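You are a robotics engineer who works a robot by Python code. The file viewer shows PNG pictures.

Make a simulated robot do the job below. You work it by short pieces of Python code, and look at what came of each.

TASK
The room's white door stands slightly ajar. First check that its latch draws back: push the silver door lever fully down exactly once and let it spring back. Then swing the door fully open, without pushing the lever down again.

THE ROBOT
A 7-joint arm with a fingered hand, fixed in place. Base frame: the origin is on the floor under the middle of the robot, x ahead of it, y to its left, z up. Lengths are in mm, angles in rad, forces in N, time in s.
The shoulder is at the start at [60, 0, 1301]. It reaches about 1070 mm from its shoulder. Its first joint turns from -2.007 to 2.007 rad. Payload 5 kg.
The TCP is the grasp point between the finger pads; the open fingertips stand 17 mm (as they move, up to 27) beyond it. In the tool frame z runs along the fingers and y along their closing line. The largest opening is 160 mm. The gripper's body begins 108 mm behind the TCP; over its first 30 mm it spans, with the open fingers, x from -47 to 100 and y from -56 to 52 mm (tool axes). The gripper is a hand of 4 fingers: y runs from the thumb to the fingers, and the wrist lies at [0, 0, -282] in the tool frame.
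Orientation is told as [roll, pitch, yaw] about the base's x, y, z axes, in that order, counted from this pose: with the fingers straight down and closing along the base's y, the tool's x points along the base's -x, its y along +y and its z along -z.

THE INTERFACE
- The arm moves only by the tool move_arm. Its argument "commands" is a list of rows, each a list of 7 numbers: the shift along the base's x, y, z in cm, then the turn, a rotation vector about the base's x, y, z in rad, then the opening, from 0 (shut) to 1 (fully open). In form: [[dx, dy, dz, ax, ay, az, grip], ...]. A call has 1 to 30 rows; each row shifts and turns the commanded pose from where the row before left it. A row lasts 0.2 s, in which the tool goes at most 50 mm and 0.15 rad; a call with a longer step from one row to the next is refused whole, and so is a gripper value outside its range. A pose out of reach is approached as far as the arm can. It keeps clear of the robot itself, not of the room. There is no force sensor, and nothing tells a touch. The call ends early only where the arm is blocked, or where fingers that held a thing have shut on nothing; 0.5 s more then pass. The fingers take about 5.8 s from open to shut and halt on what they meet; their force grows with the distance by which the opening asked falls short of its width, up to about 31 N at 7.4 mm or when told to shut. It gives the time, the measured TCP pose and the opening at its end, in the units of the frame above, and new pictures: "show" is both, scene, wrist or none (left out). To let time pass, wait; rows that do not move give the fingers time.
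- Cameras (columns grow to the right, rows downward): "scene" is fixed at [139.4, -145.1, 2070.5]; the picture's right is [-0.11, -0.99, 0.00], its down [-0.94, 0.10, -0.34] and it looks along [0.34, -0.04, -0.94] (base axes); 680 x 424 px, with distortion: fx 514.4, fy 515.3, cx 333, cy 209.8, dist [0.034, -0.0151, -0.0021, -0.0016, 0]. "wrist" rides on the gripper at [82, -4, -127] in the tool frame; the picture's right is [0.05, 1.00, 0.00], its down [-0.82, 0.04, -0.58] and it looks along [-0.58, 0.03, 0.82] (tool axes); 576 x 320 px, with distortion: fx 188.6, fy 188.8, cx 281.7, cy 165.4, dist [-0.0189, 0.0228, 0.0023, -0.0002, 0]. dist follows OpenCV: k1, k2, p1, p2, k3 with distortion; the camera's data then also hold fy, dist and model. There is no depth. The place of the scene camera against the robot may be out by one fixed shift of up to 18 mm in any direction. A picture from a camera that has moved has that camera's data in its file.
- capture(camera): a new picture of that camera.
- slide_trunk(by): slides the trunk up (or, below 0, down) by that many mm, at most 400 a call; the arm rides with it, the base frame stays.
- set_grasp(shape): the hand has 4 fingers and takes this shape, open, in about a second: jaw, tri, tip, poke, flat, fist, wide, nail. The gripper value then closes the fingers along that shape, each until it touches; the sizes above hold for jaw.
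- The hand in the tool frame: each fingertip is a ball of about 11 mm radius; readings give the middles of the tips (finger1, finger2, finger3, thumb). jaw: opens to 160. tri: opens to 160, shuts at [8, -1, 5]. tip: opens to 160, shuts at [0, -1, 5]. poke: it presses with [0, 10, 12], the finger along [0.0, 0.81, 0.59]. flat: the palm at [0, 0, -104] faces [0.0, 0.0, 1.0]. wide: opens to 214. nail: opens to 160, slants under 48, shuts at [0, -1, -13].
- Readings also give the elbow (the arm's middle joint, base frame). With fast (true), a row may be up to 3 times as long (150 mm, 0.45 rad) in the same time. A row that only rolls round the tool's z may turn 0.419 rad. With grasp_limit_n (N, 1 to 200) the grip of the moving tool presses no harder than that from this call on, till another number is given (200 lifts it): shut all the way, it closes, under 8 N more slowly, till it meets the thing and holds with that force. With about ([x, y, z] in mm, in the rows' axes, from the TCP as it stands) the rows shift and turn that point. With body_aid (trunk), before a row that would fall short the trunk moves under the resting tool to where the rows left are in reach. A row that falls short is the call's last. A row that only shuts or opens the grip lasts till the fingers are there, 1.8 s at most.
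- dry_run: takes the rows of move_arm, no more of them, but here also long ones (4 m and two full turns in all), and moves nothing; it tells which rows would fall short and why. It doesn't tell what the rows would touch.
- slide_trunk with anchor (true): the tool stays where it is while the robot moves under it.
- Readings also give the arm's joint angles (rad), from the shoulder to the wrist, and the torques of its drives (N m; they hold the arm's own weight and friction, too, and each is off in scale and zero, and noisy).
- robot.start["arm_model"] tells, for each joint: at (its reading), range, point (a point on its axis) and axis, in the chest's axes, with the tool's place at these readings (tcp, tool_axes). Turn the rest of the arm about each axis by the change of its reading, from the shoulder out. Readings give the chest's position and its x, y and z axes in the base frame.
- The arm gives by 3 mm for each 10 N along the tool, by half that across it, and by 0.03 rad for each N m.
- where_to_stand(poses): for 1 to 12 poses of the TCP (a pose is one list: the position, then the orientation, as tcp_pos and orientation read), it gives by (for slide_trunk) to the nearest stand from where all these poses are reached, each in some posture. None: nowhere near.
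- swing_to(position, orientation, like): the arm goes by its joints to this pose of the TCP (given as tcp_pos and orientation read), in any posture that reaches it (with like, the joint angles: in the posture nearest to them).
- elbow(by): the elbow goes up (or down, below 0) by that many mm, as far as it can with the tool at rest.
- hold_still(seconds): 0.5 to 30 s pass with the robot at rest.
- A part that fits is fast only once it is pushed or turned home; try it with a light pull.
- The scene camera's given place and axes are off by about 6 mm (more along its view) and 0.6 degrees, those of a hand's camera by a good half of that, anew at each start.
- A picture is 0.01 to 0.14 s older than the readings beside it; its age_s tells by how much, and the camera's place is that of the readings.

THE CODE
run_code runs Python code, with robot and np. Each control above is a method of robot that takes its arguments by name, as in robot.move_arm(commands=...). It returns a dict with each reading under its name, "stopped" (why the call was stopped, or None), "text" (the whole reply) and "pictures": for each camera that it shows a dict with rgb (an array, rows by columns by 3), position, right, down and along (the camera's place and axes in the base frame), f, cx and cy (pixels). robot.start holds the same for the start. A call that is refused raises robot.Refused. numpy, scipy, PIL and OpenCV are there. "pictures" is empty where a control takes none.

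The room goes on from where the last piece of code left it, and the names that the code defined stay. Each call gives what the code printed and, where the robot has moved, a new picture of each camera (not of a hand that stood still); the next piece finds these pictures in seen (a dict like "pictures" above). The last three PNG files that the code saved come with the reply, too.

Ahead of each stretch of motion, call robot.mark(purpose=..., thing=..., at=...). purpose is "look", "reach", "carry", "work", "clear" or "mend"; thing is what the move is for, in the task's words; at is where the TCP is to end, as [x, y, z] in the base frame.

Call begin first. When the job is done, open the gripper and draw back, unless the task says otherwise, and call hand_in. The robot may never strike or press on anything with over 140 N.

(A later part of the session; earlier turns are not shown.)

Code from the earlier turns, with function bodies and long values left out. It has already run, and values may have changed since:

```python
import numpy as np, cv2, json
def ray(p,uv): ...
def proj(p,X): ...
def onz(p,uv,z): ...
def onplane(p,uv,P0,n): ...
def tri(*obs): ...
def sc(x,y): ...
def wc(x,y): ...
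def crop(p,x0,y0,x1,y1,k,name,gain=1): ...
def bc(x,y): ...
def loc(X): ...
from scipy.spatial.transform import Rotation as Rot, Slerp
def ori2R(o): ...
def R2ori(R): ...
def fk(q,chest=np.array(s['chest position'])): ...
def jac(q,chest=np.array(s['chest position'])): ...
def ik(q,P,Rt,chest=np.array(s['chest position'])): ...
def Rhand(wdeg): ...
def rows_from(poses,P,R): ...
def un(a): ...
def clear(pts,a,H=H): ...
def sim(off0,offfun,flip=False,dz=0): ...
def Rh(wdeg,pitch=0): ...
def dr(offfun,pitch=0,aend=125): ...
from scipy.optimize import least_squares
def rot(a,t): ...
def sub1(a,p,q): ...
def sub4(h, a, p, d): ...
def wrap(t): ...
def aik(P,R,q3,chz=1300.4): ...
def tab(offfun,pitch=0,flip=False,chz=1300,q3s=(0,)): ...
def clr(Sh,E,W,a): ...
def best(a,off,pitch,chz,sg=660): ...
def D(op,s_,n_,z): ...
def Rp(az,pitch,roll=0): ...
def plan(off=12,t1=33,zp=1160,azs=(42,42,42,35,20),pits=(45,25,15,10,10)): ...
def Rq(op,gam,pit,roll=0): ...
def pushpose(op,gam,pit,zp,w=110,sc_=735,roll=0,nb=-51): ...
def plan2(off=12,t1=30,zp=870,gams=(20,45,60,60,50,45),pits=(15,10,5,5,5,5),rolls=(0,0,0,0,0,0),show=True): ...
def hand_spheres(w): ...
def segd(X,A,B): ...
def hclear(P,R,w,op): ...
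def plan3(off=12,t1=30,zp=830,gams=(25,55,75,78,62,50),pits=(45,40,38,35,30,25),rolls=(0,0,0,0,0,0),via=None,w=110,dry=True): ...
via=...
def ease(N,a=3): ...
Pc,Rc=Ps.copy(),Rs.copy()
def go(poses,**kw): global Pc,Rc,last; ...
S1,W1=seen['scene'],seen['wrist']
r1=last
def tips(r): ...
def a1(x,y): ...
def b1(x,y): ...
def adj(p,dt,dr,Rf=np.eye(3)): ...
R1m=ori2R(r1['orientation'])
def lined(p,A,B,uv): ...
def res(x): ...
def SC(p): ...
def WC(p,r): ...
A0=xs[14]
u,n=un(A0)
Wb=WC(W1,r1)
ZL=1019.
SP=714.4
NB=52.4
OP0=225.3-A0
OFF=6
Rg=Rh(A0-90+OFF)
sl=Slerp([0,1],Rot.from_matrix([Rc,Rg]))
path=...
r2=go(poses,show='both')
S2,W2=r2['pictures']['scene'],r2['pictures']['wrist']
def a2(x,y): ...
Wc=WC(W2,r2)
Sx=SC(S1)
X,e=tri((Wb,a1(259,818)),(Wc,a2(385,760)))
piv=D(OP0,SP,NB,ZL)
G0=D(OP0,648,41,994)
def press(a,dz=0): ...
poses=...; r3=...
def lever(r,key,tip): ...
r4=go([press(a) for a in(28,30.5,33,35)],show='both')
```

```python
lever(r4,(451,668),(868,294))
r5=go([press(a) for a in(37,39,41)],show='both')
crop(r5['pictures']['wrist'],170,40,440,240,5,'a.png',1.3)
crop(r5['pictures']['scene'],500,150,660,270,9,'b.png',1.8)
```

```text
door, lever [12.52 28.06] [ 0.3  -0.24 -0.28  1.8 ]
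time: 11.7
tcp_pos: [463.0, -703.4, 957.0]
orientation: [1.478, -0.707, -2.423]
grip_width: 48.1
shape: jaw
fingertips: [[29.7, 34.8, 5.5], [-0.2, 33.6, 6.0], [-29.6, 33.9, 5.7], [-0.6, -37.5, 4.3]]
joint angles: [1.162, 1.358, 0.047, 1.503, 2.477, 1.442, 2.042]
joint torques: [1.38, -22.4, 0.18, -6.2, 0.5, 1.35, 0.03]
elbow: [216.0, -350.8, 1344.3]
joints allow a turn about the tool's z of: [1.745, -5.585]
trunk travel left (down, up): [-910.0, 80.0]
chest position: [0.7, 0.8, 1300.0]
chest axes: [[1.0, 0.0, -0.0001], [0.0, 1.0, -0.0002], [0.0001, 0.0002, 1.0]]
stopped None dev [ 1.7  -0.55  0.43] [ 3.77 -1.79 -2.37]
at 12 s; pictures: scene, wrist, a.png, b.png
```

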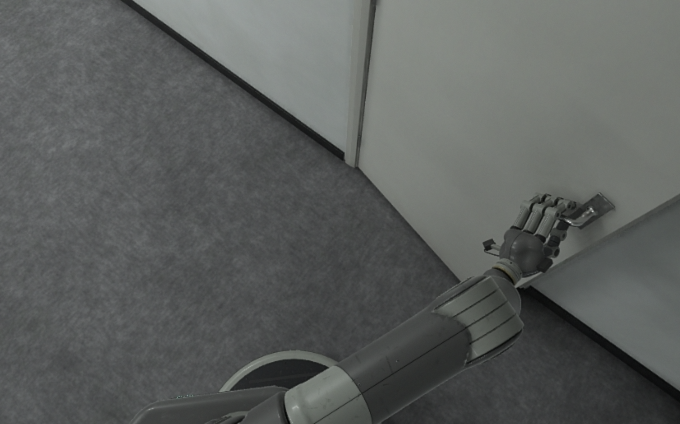

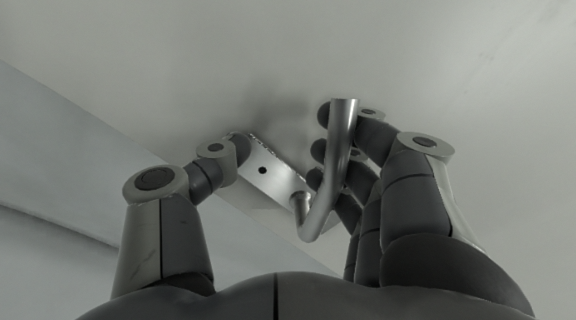

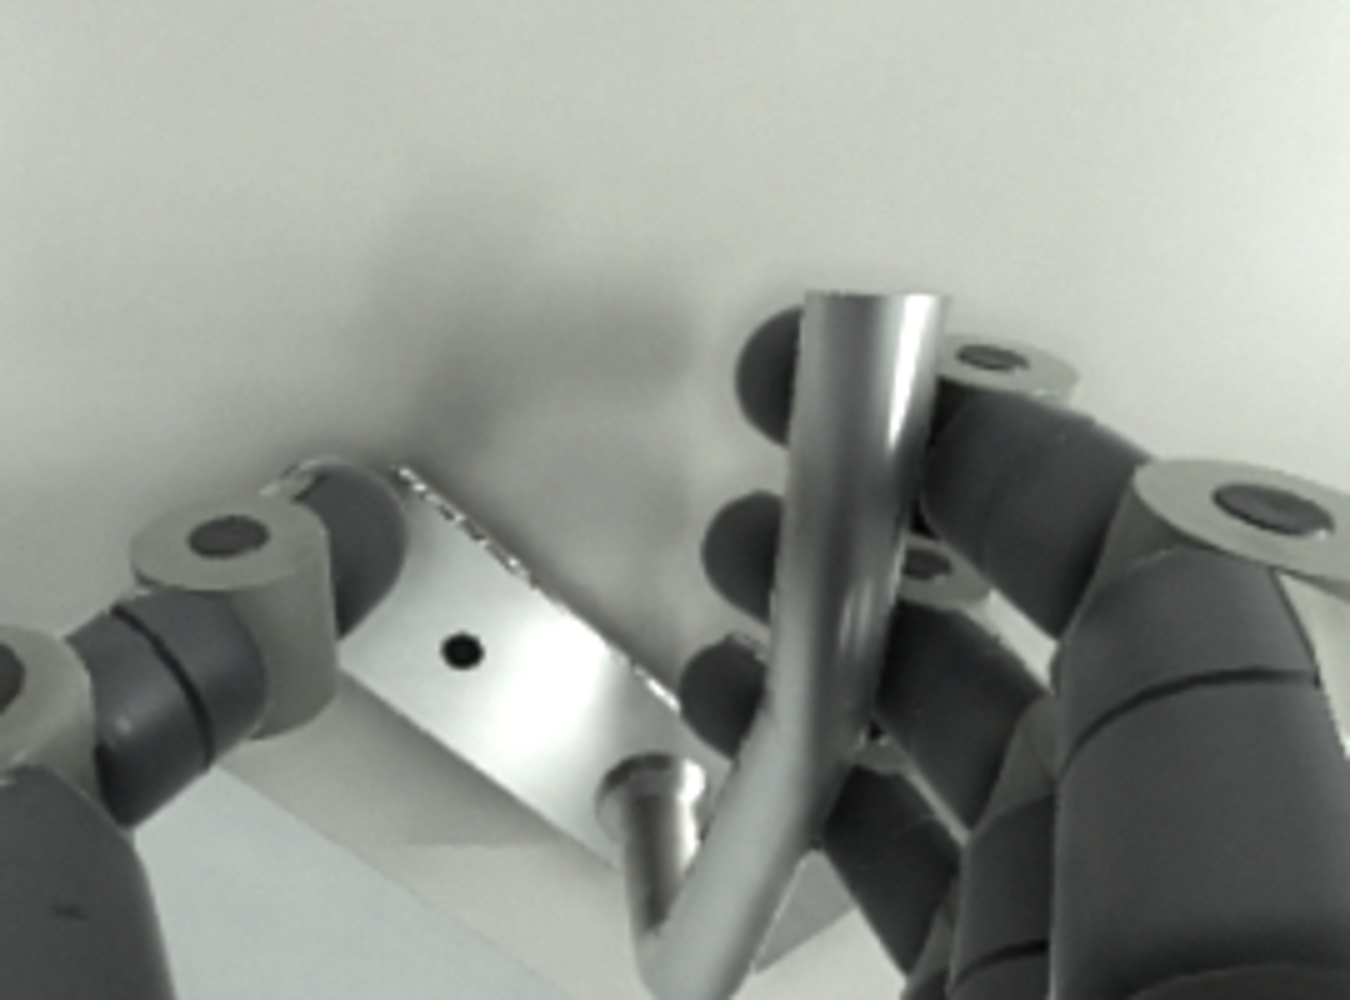

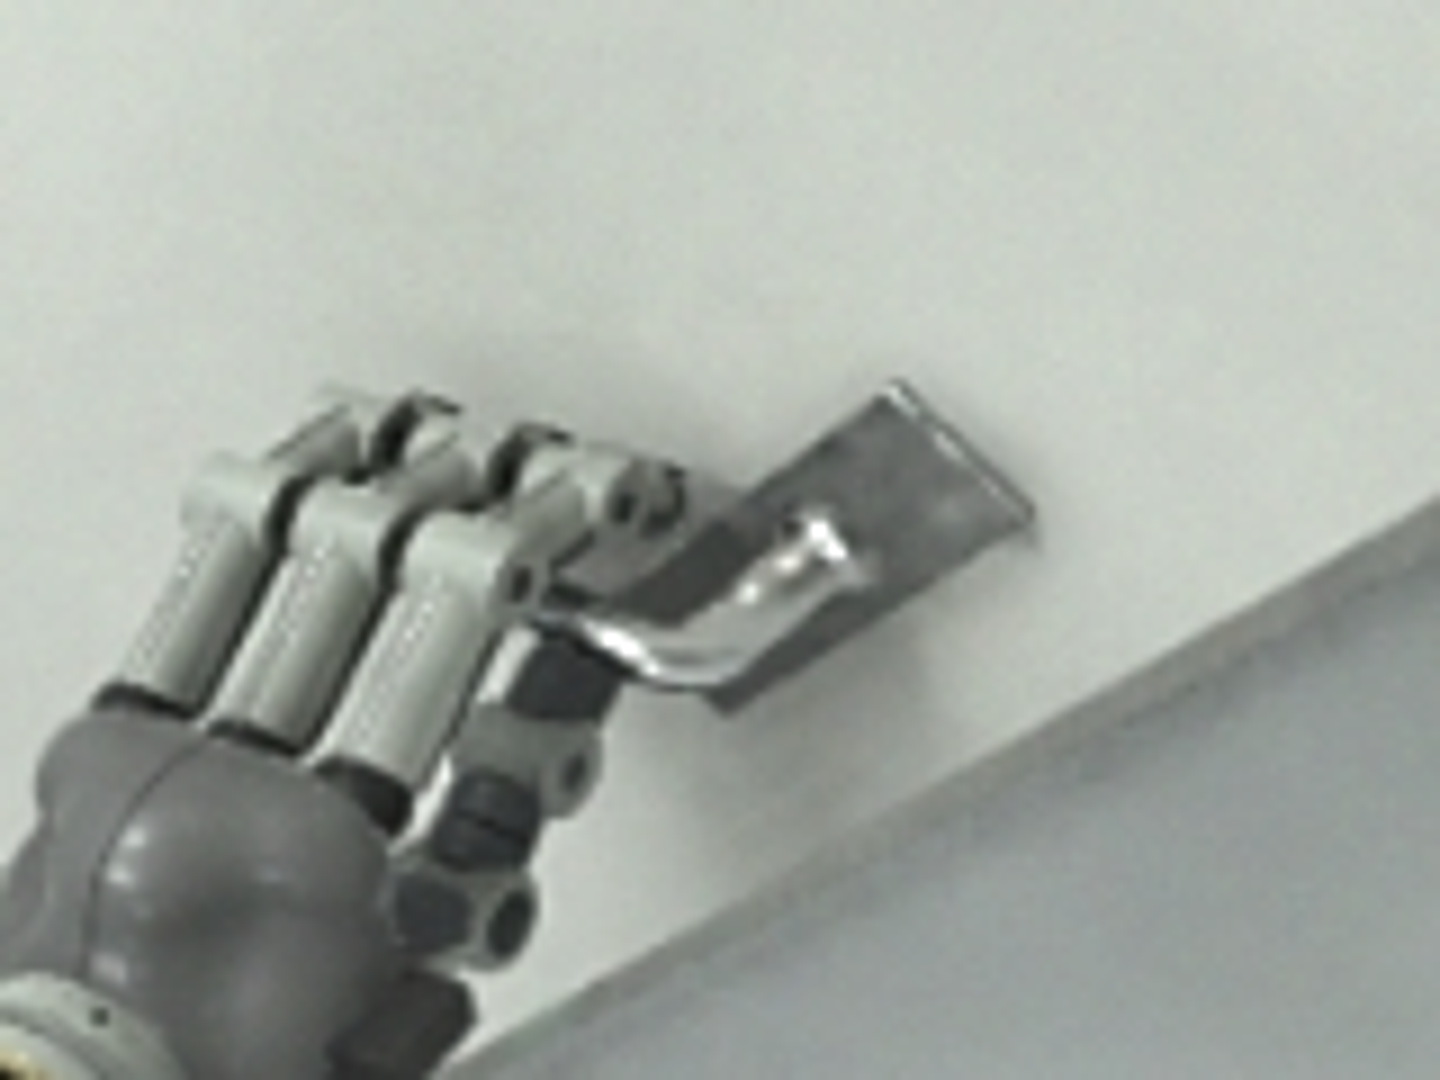

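```python
lever(r5,(463,651),(877,298))
r6=go([press(a) for a in(43,45.5,48)],show='both')
crop(r6['pictures']['wrist'],170,40,440,240,5,'a.png',1.3)
crop(r6['pictures']['scene'],500,150,660,270,9,'b.png',1.8)
```

```text
door, lever [12.75 34.65] [ 1.88  0.33  0.1  -0.71]
time: 12.5
tcp_pos: [455.5, -705.7, 954.9]
orientation: [1.452, -0.823, -2.405]
grip_width: 48.1
shape: jaw
fingertips: [[29.7, 34.8, 5.5], [-0.2, 33.6, 6.0], [-29.6, 33.9, 5.7], [-0.6, -37.5, 4.3]]
joint angles: [1.134, 1.36, 0.002, 1.503, 2.503, 1.442, 1.96]
joint torques: [2.7, -21.9, -0.99, -4.96, 0.66, 0.83, 0.04]
elbow: [226.5, -348.5, 1343.6]
joints allow a turn about the tool's z of: [1.745, -5.411]
trunk travel left (down, up): [-910.0, 80.0]
chest position: [0.7, 0.8, 1300.9]
chest axes: [[1.0, 0.0001, -0.0001], [-0.0001, 1.0, -0.0002], [0.0001, 0.0002, 1.0]]
stopped None dev [0.77 1.46 1.97] [ 7.46 -4.97 -2.75]
at 13 s; pictures: scene, wrist, a.png, b.png
```

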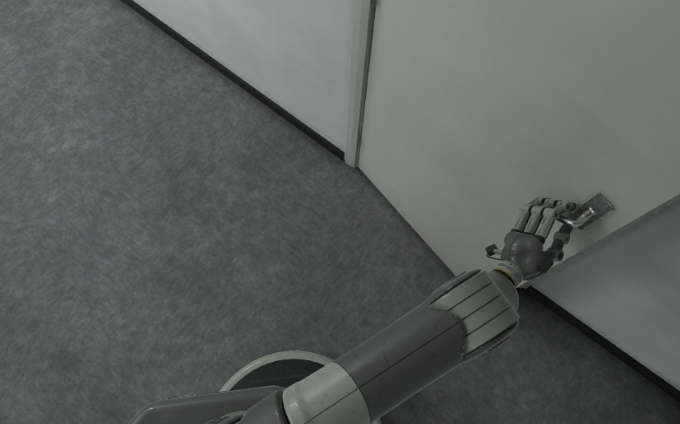

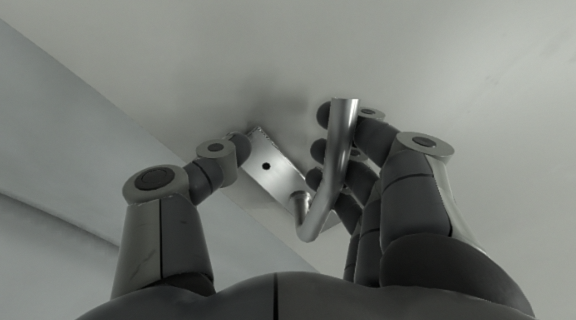

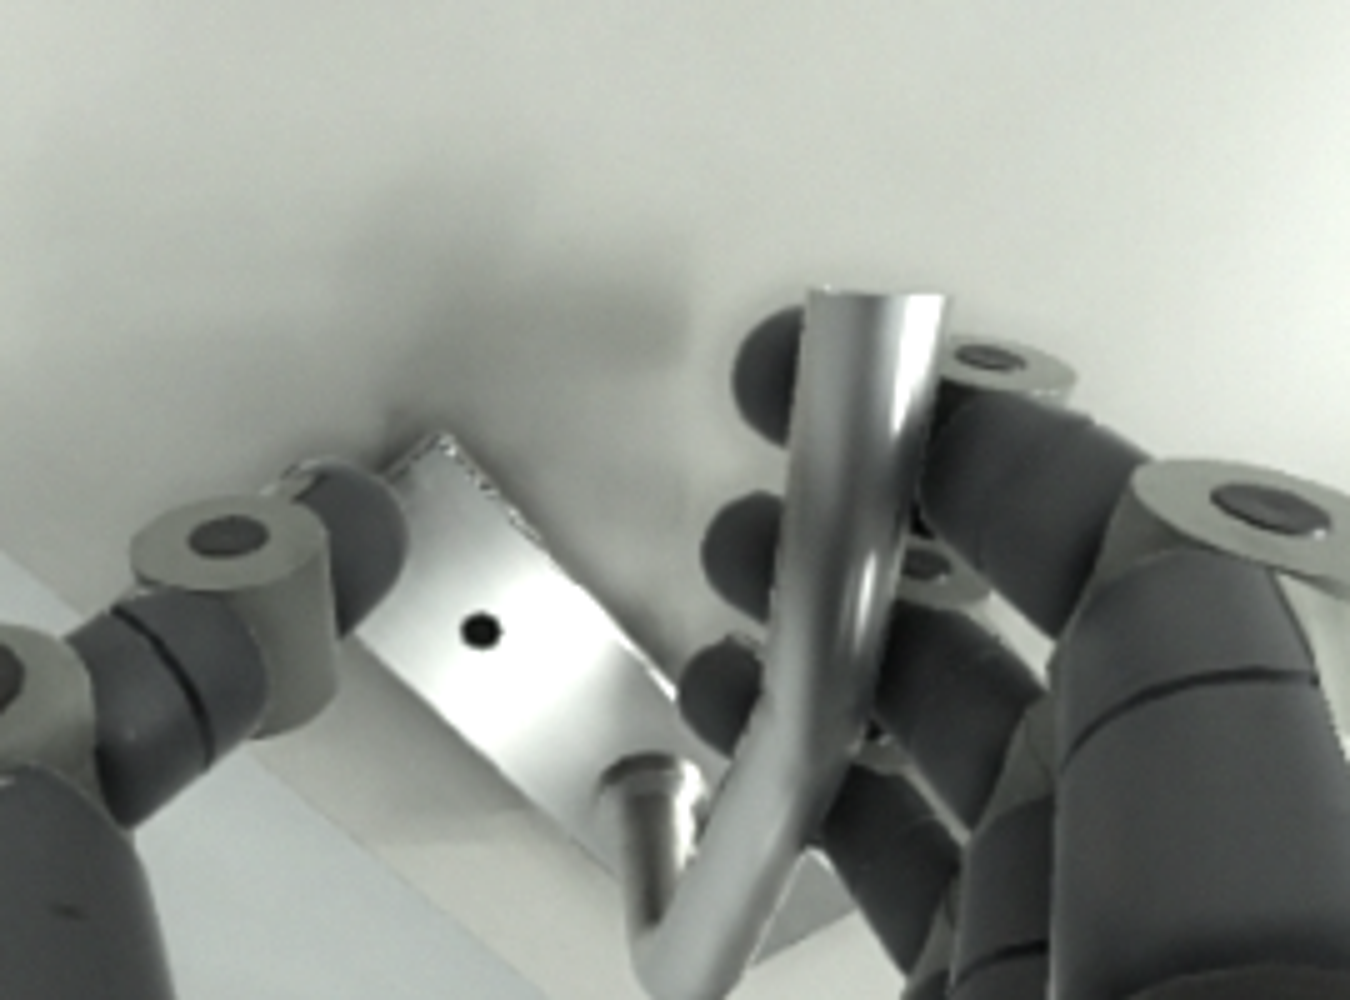

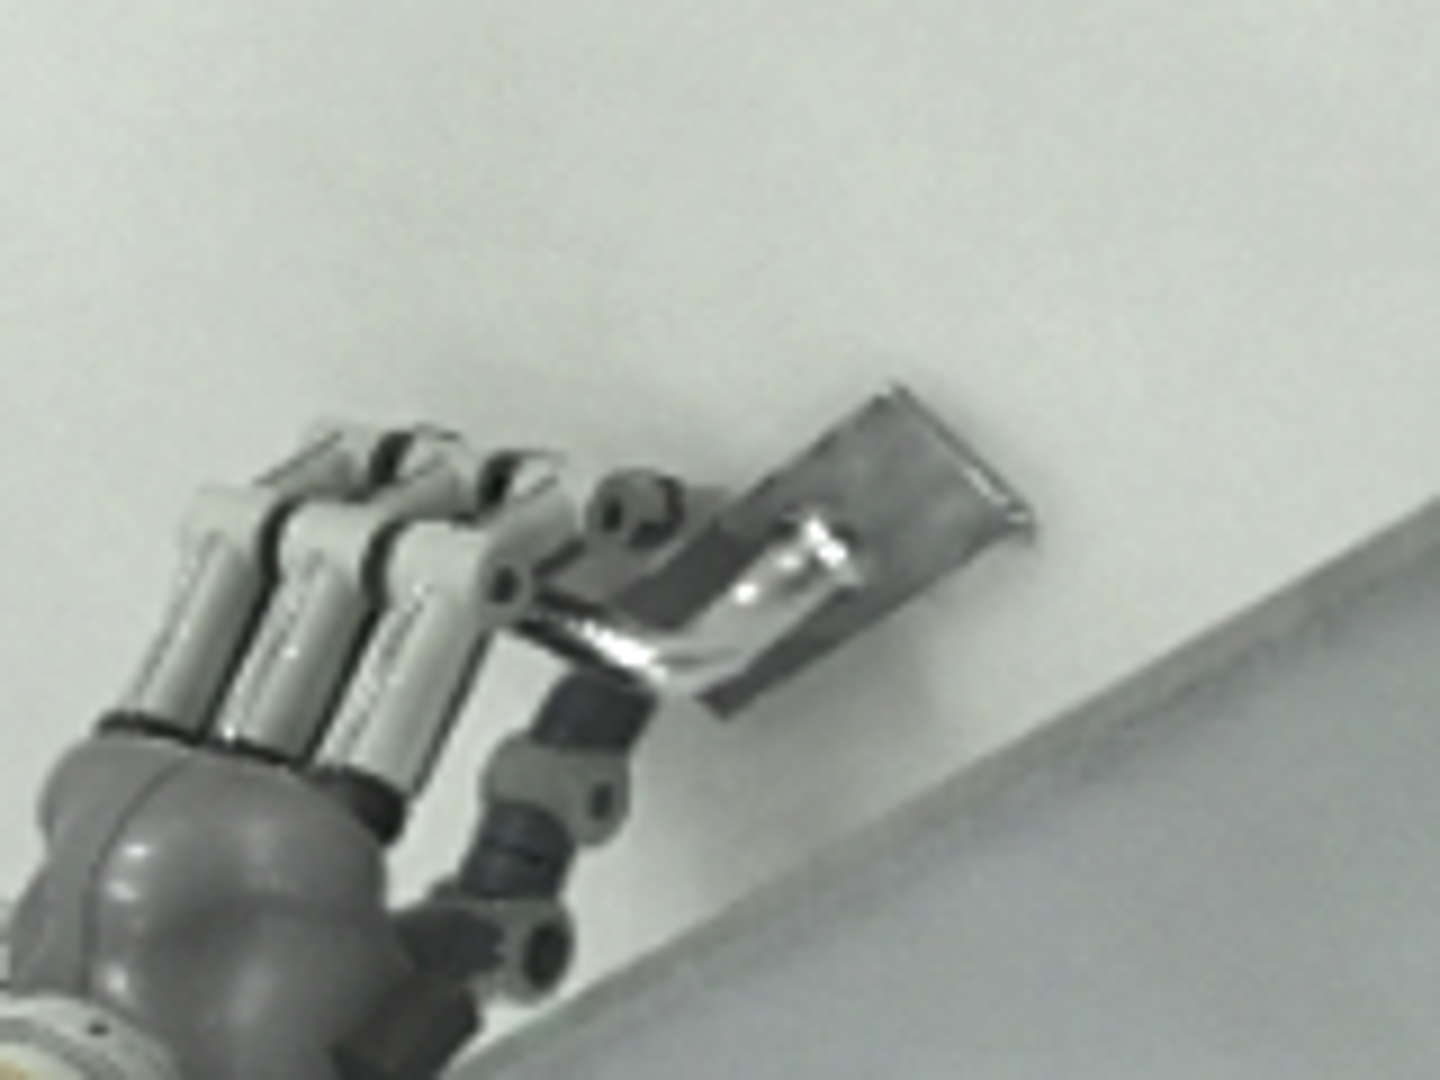

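```python
lever(r6,(481,631),(879,297))
r7=go([press(a) for a in(50,52.5,55)],show='both')
crop(r7['pictures']['wrist'],170,40,440,240,5,'a.png',1.3)
crop(r7['pictures']['scene'],500,150,660,270,9,'b.png',1.8)
```

```text
door, lever [12.63 40.34] [ 2.01  0.   -0.16  0.94]
time: 13.6
tcp_pos: [452.5, -710.4, 955.1]
orientation: [1.424, -0.932, -2.388]
grip_width: 50.0
shape: jaw
fingertips: [[30.4, 40.5, 6.8], [0.3, 36.0, 5.3], [-29.6, 33.9, 5.7], [-0.6, -37.5, 4.3]]
joint angles: [1.115, 1.354, -0.024, 1.501, 2.531, 1.429, 1.878]
joint torques: [7.8, -16.59, -3.73, -1.25, 1.47, -1.3, -0.41]
elbow: [230.2, -349.6, 1347.8]
joints allow a turn about the tool's z of: [1.92, -5.236]
trunk travel left (down, up): [-910.0, 80.0]
chest position: [-1.0, 1.0, 1301.7]
chest axes: [[1.0, 0.0006, 0.0001], [-0.0006, 1.0, -0.001], [-0.0001, 0.001, 1.0]]
stopped None dev [4.66 1.29 4.83] [ 13.26 -15.2   -7.69]
at 14 s; pictures: scene, wrist, a.png, b.png
```

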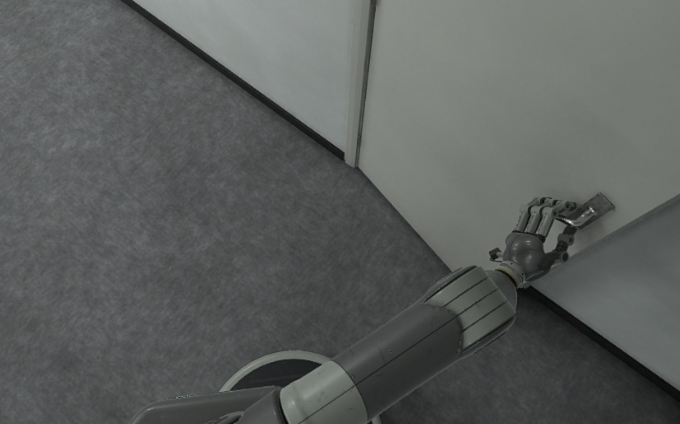

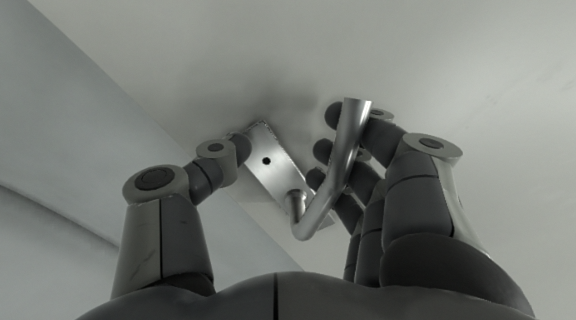

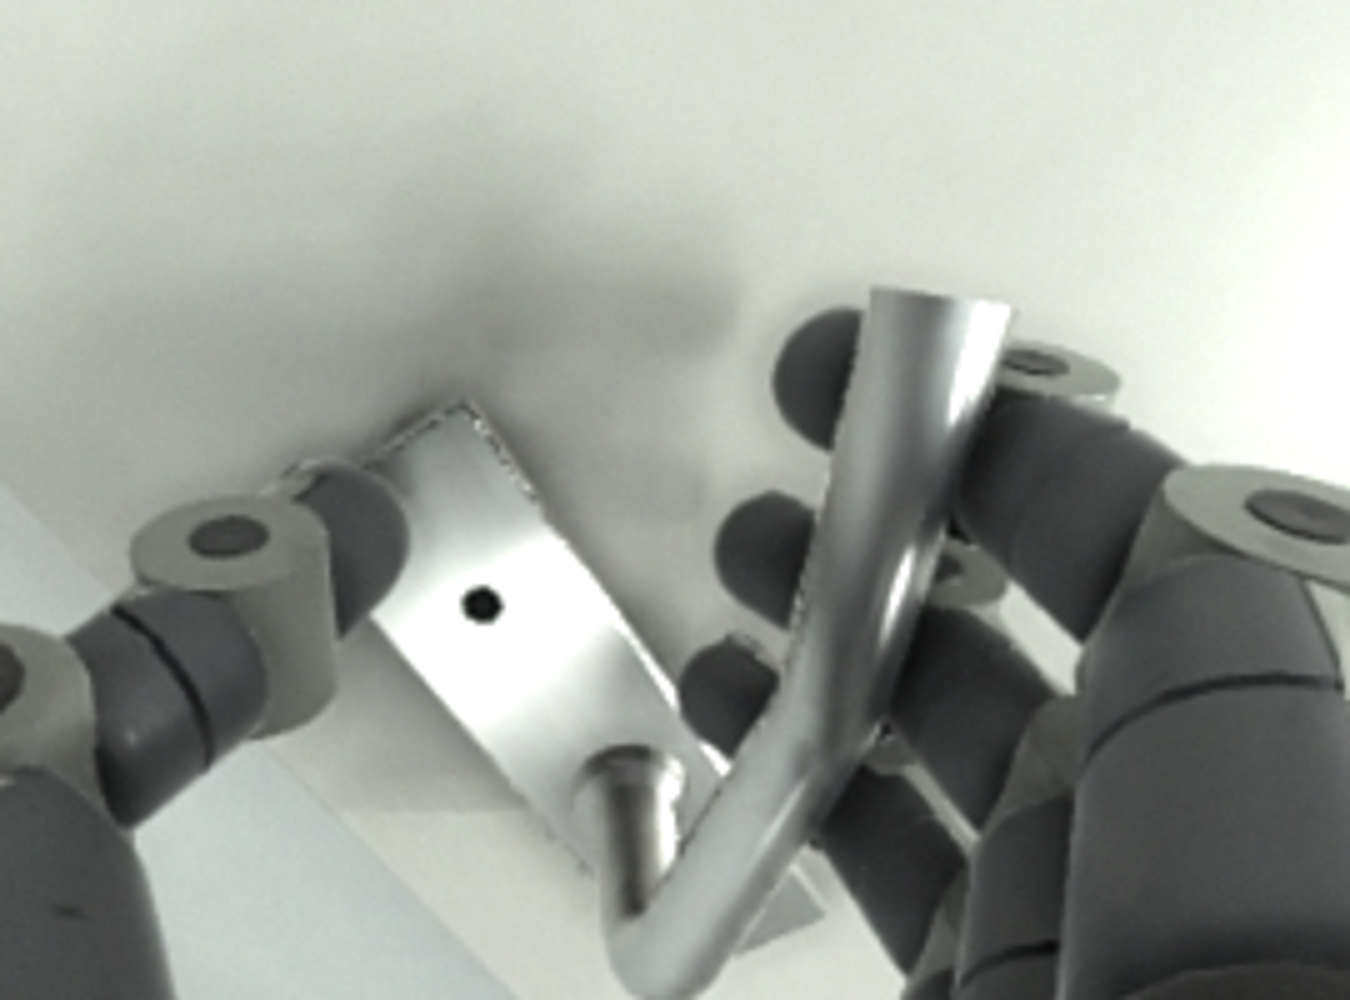

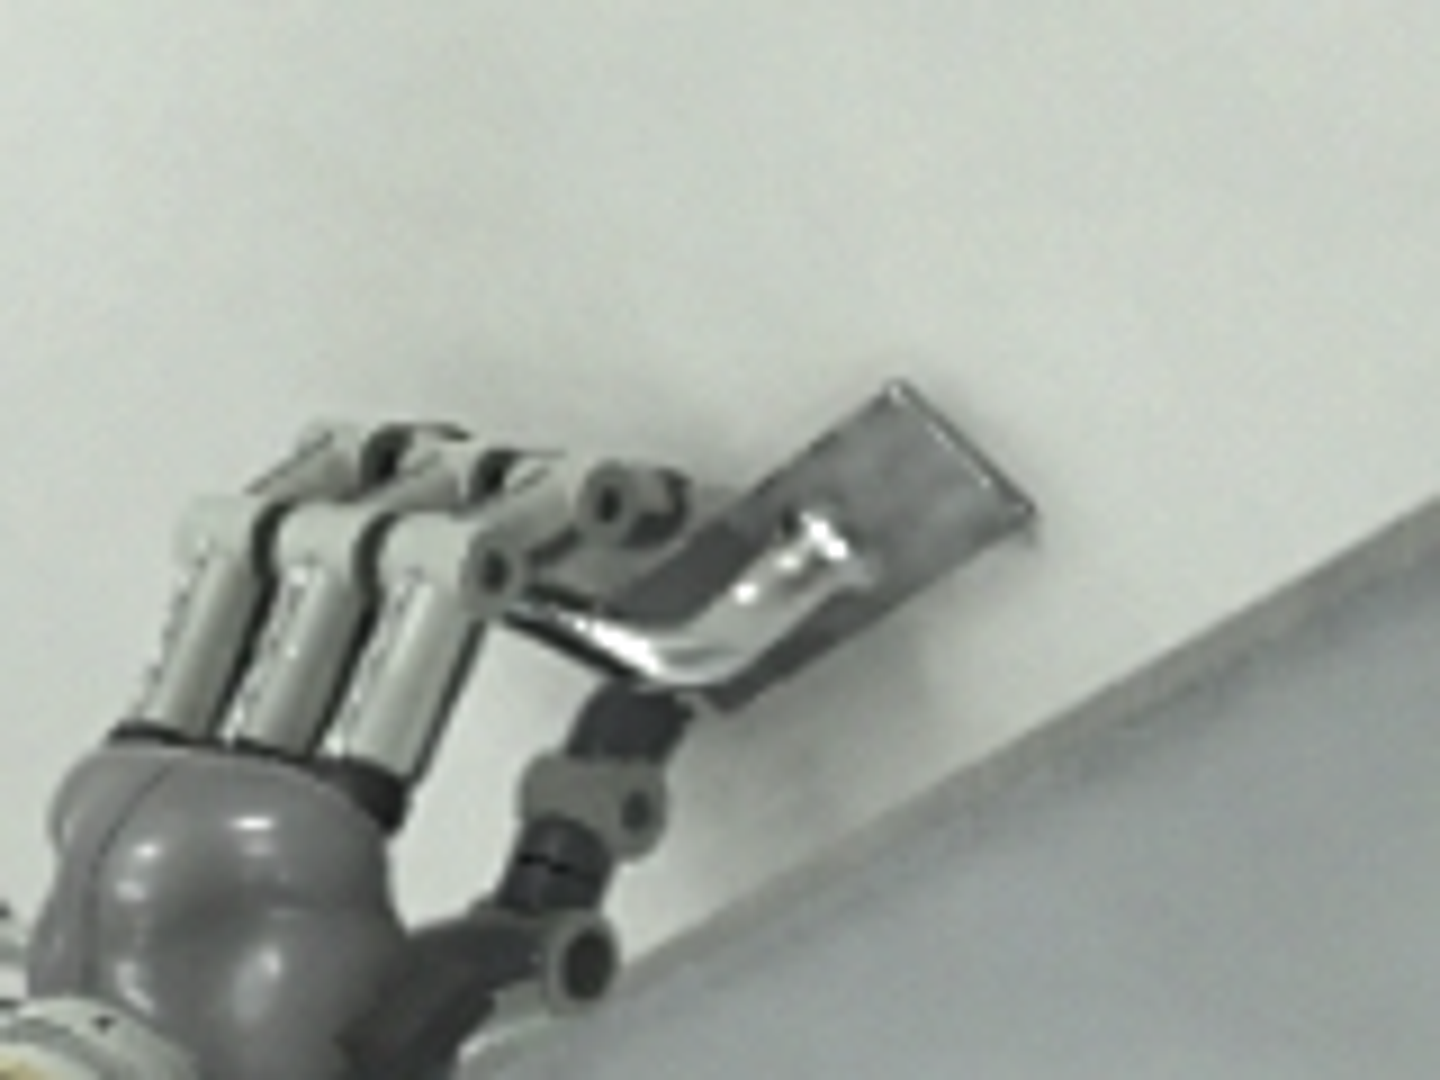

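```python
lever(r7,(482,605),(942,300))
poses=[press(a,dz) for a,dz in[(52,0),(46,0),(38.5,1),(31,3),(23.5,6),(16,10),(9,15),(3.5,21),(0,27)]]
robot.mark(purpose='work',thing='silver door lever',at=poses[-1][0].tolist())
r8=go(poses,show='both')
crop(r8['pictures']['wrist'],170,40,440,240,5,'a.png',1.3)
crop(r8['pictures']['scene'],500,150,660,270,9,'b.png',1.8)
```

```text
door, lever [12.74 40.02] [ 0.86  0.09 -0.11  0.36]
time: 15.8
tcp_pos: [489.1, -684.7, 1021.7]
orientation: [1.572, 0.002, -2.46]
grip_width: 47.7
shape: jaw
fingertips: [[29.9, 33.9, 6.2], [0.2, 33.7, 7.3], [-29.6, 33.9, 5.7], [-0.6, -37.5, 4.3]]
joint angles: [1.299, 1.274, 0.272, 1.604, 2.386, 1.457, 2.567]
joint torques: [-0.3, -23.29, 3.64, -7.06, -0.23, 1.84, 0.12]
elbow: [171.5, -366.4, 1376.6]
joints allow a turn about the tool's z of: [1.047, -6.283]
trunk travel left (down, up): [-910.0, 80.0]
chest position: [-0.2, -0.0, 1301.3]
chest axes: [[1.0, 0.0001, -0.0001], [-0.0001, 1.0, 0.0001], [0.0001, -0.0001, 1.0]]
stopped None dev [0.48 0.2  0.7 ] [ 0.33 -2.31 -4.3 ]
at 16 s; pictures: scene, wrist, a.png, b.png
```

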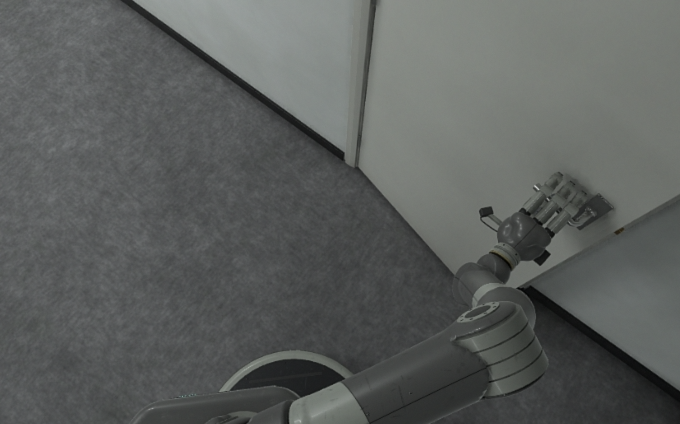

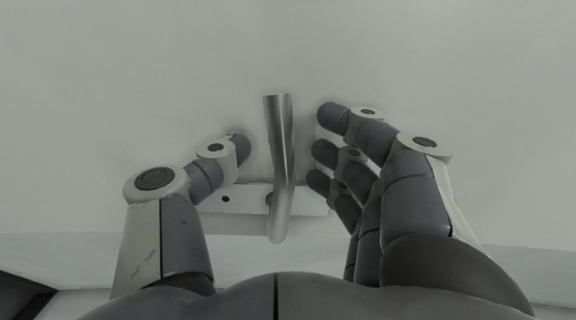

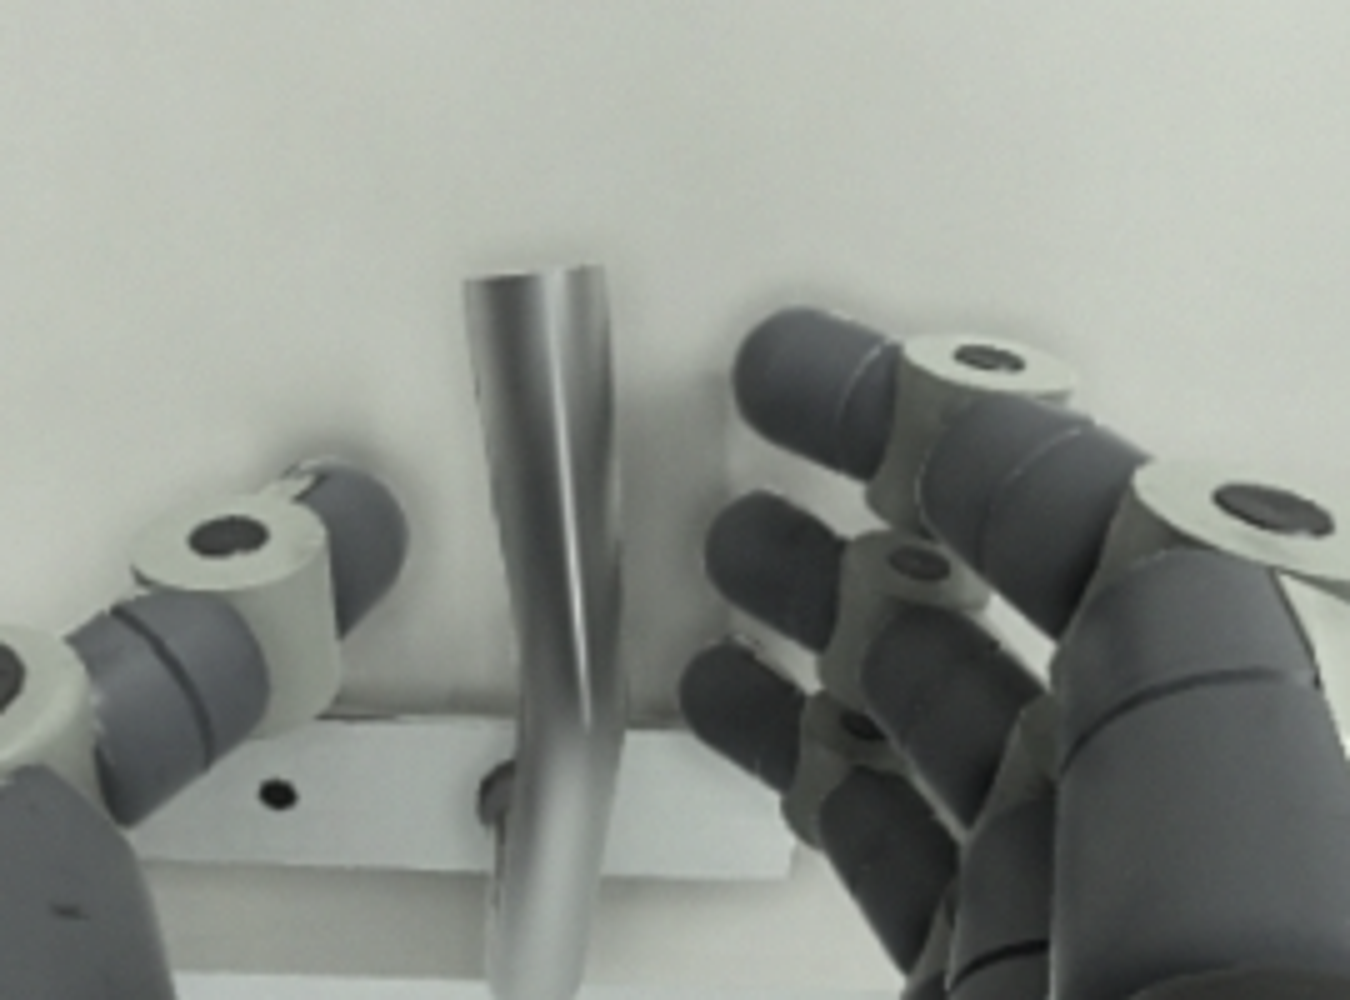

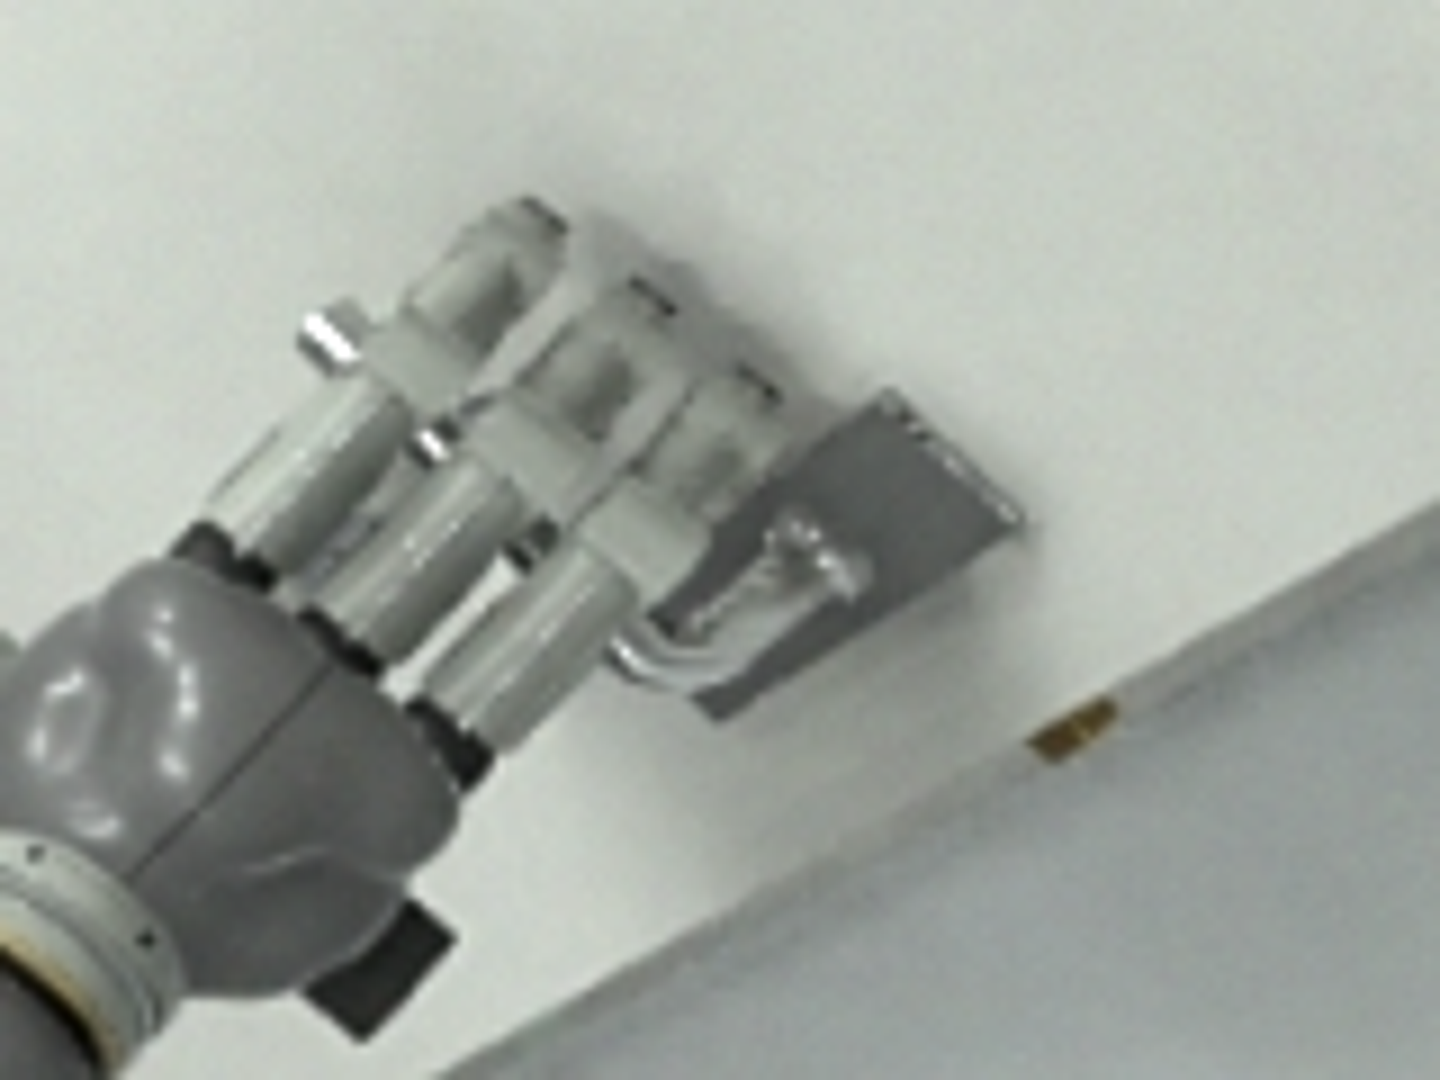

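```python
lever(r8,(278,794),(535,275))
def pushpose(op,gam,pit,zp,w=110,sc_=735,roll=0,nb=-51):
    R=Rq(op,gam,pit,roll);return D(op,sc_,nb,zp)-R@np.array([0,-(w/2+13),4.5]),R
def plan4(t1=31,zp=830,gams=(25,55,75,78,62,50),pits=(45,40,38,35,30,25),rolls=(0,0,0,0,0,0),w=110,dry=True,frm=0):
    L=[]
    for op in np.linspace(12.8,t1,3)[1:]:L.append((D(op,648,41,1022),Rh(225.3-op-90+OFF),op,40))
    P2,R2=pushpose(t1,gams[0],pits[0],zp,w,738,roll=rolls[0],nb=-75)
    for s_,n_,z,g,p,r,ww in via:L.append((D(t1,s_,n_,z),Rq(t1,g,p,r),t1,ww))
    L.append((P2,R2,t1,w))
    ks=[t1,50,65,78,90,110]
    for op in np.arange(t1+4,118,5):
        L.append((*pushpose(op,np.interp(op,ks,gams),np.interp(op,ks,pits),zp,w,738,roll=np.interp(op,ks,rolls)),op,w))
    q=np.array(last['joint angles']);P,R=Pc,Rc
    for i,(p,r,op,ww) in enumerate(L):
        sl=Slerp([0,1],Rot.from_matrix([R,r]))
        for t in np.linspace(0,1,7)[1:]:q,e=ik(q,P+(p-P)*t,sl(t).as_matrix())
        P,R=p,r;pts=fk(q)[2]
        if i>=frm:print(i+1,round(op),q,round(e,3),pts[3].round(),pts[5].round(),clear(pts,225.3-op),hclear(p,r,ww,op))
    if dry:print(robot.dry_run(commands=rows_from([(p,r,.3) for p,r,_,_ in L[:30]],Pc,Rc))['text'].split('\n')[0],'\n')
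via=[(660,110,1018,-80,15,87,50),(735,135,980,-52,42,66,70),(812,98,925,-20,53,38,90),(855,35,875,5,54,15,110),(840,-12,845,20,50,4,110)]
plan4(gams=(25,55,75,88,90,80),pits=(48,48,48,48,48,40))
plan4(gams=(25,55,75,88,90,80),pits=(48,45,45,45,45,35),rolls=(0,-15,-35,-55,-70,-75),frm=10)
```

```text
door, lever [12.87 -0.12] [-0.37 -0.33 -0.03  1.11]
1 22 [1.23 1.21 0.28 1.96 2.47 1.9  2.27] 0.0 [ 198. -349. 1402.] [ 303. -338. 1022.] [353, 321] (17, 12, 17, 7)
2 31 [1.04 1.21 0.28 2.16 2.55 2.35 2.07] 0.0 [ 262. -317. 1401.] [ 317. -219. 1022.] [241, 241] (17, 12, 17, 7)
3 31 [1.18 1.08 0.41 2.43 2.67 2.12 2.08] 0.0 [ 213. -325. 1450.] [ 274. -172. 1091.] [246, 246] (75, 12, 75, 28)
4 31 [1.48 0.74 0.18 2.49 2.33 0.97 2.28] 0.0 [  93. -287. 1561.] [ 142. -286. 1169.] [338, 312] (84, 12, 84, 25)
5 31 [1.63 0.87 0.09 2.03 1.14 0.69 2.49] 0.0 [  46. -319. 1521.] [  73. -452. 1150.] [345, 247] (82, 18, 93, 69)
6 31 [1.61 1.14 0.05 1.49 0.44 1.05 2.21] 0.0 [  49. -367. 1425.] [  59. -595. 1103.] [312, 239] (67, 18, 90, 96)
7 31 [1.57 1.42 0.09 0.97 0.11 1.44 1.93] 0.0 [  64. -388. 1320.] [  92. -685. 1061.] [287, 216] (38, 18, 67, 90)
8 31 [1.48 1.5  0.14 0.86 0.06 1.49 1.88] 0.0 [ 101. -386. 1290.] [ 165. -687. 1043.] [260, 157] (22, 18, 23, 46)
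9 35 [1.53 1.34 0.16 1.25 0.14 1.26 1.83] 0.0 [  81. -384. 1351.] [ 147. -622. 1043.] [236, 161] (-2, 18, 12, 45)
10 40 [1.56 1.26 0.17 1.48 0.17 1.12 1.77] 0.0 [  70. -379. 1383.] [ 138. -568. 1043.] [214, 165] (-2, 18, 17, 50)
11 45 [1.59 1.2  0.19 1.68 0.21 0.99 1.73] 0.0 [  62. -374. 1405.] [ 135. -513. 1043.] [210, 171] (-3, 18, 22, 55)
12 50 [1.6  1.16 0.21 1.85 0.25 0.85 1.7 ] 0.0 [  59. -370. 1420.] [ 138. -458. 1043.] [213, 179] (-3, 18, 28, 60)
13 55 [1.61 1.14 0.25 2.02 0.32 0.69 1.69] 0.0 [  55. -367. 1426.] [ 145. -398. 1043.] [221, 183] (-3, 18, 33, 64)
14 60 [1.62 1.15 0.3  2.16 0.4  0.52 1.68] 0.0 [  53. -369. 1423.] [ 158. -339. 1043.] [232, 188] (-3, 18, 38, 67)
15 65 [1.63 1.2  0.37 2.28 0.48 0.33 1.69] 0.0 [  53. -373. 1407.] [ 176. -281. 1043.] [247, 193] (-4, 18, 43, 63)
16 70 [1.66 1.3  0.47 2.37 0.58 0.08 1.72] 0.0 [  45. -382. 1370.] [ 196. -220. 1043.] [270, 197] (-4, 18, 47, 60)
17 75 [ 1.67  1.45  0.57  2.44  0.65 -0.18  1.8 ] 0.0 [  44. -388. 1313.] [ 221. -161. 1043.] [295, 200] (-4, 18, 50, 57)
18 80 [ 1.66  1.66  0.67  2.46  0.68 -0.47  1.94] 0.0 [  53. -383. 1236.] [ 249.  -99. 1043.] [331, 203] (-4, 18, 52, 55)
19 85 [ 1.6   1.9   0.74  2.45  0.68 -0.78  2.13] 0.0 [  76. -357. 1147.] [ 276.  -33. 1043.] [381, 204] (-4, 18, 52, 54)
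20 90 [ 1.48  2.12  0.84  2.39  0.67 -1.03  2.29] 0.0 [ 117. -312. 1077.] [ 309.   31. 1043.] [438, 204] (-4, 18, 53, 54)
21 95 [ 1.38  2.37  0.93  2.29  0.59 -1.22  2.42] 0.0 [ 140. -243. 1008.] [ 338.   98. 1036.] [501, 210] (-4, 18, 55, 59)
22 100 [ 1.23  2.61  1.09  2.14  0.48 -1.34  2.48] 0.0 [ 155. -158.  958.] [ 373.  164. 1029.] [565, 215] (-4, 18, 58, 65)
23 105 [ 0.85  2.71  1.43  1.95  0.35 -1.37  2.61] 0.0 [195. -92. 947.] [ 414.  228. 1022.] [564, 220] (-4, 18, 60, 71)
24 110 [ 0.42  2.64  1.76  1.71  0.26 -1.38  2.82] 0.0 [253. -42. 965.] [ 462.  290. 1014.] [546, 224] (-4, 18, 62, 77)
25 115 [ 0.14  2.47  1.92  1.44  0.29 -1.36  2.97] 0.0 [ 313.    3. 1005.] [ 521.  339. 1014.] [527, 224] (-4, 18, 62, 77)
would fall short: row 20, 21, 22, 23, 24, 25 (row 20: the arm would meet the robot's body; short by 35.0 mm and 0.035 rad; another posture of the arm reaches the last pose; with body_aid the robot looks for a place from which the rows are in reach) 

11 45 [1.64 1.26 0.23 1.61 0.13 1.04 1.55] 0.0 [  44. -379. 1384.] [ 124. -527. 1026.] [228, 188] (-3, 18, 30, 67)
12 50 [1.67 1.24 0.26 1.76 0.13 0.93 1.47] 0.0 [  34. -377. 1391.] [ 125. -477. 1020.] [235, 201] (-3, 18, 39, 76)
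13 55 [1.7  1.24 0.3  1.91 0.14 0.77 1.38] 0.0 [  23. -376. 1391.] [ 131. -424. 1015.] [243, 211] (-3, 18, 47, 84)
14 60 [1.72 1.26 0.34 2.03 0.14 0.61 1.32] 0.0 [  17. -377. 1384.] [ 144. -371. 1010.] [250, 221] (-4, 18, 55, 93)
15 65 [1.72 1.3  0.39 2.13 0.14 0.45 1.27] 0.0 [  19. -380. 1368.] [ 164. -320. 1005.] [258, 230] (-4, 18, 64, 95)
16 70 [1.71 1.38 0.44 2.21 0.15 0.26 1.24] 0.0 [  25. -385. 1340.] [ 186. -266. 1000.] [273, 239] (-4, 18, 72, 97)
17 75 [1.66 1.46 0.49 2.26 0.15 0.08 1.23] 0.0 [  45. -388. 1307.] [ 214. -214.  995.] [295, 247] (-4, 18, 76, 99)
18 80 [ 1.59  1.57  0.54  2.29  0.17 -0.13  1.25] 0.0 [  73. -387. 1267.] [ 243. -159.  992.] [331, 253] (-4, 18, 80, 102)
19 85 [ 1.52  1.71  0.61  2.31  0.21 -0.37  1.3 ] 0.0 [ 104. -376. 1216.] [270. -98. 989.] [381, 256] (-4, 18, 82, 105)
20 90 [ 1.4   1.83  0.69  2.28  0.26 -0.58  1.35] 0.0 [ 149. -355. 1171.] [302. -40. 987.] [438, 259] (-4, 18, 83, 108)
21 95 [ 1.34  2.06  0.76  2.22  0.26 -0.81  1.43] 0.0 [ 161. -313. 1094.] [322.  28. 976.] [501, 264] (-4, 18, 78, 116)
22 100 [ 1.26  2.28  0.87  2.11  0.22 -0.98  1.49] 0.0 [ 175. -253. 1029.] [349.  95. 964.] [567, 269] (-4, 18, 73, 124)
23 105 [ 1.12  2.5   1.04  1.96  0.15 -1.09  1.51] 0.0 [ 186. -179.  979.] [383. 162. 952.] [615, 273] (-4, 18, 67, 131)
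24 110 [ 0.85  2.68  1.35  1.75  0.02 -1.13  1.52] 0.0 [197. -96. 950.] [424. 227. 940.] [619, 277] (-4, 18, 61, 136)
25 115 [ 0.43  2.64  1.71  1.53  0.02 -1.17  1.64] 0.0 [250. -42. 964.] [478. 280. 940.] [601, 277] (-4, 18, 61, 136)
would fall short: row 21 (row 21: the arm would meet the robot's body; short by 22.0 mm and 0.035 rad; another posture of the arm reaches the last pose; with body_aid the robot looks for a place from which the rows are in reach)
at 16 s; pictures: scene, wrist
```

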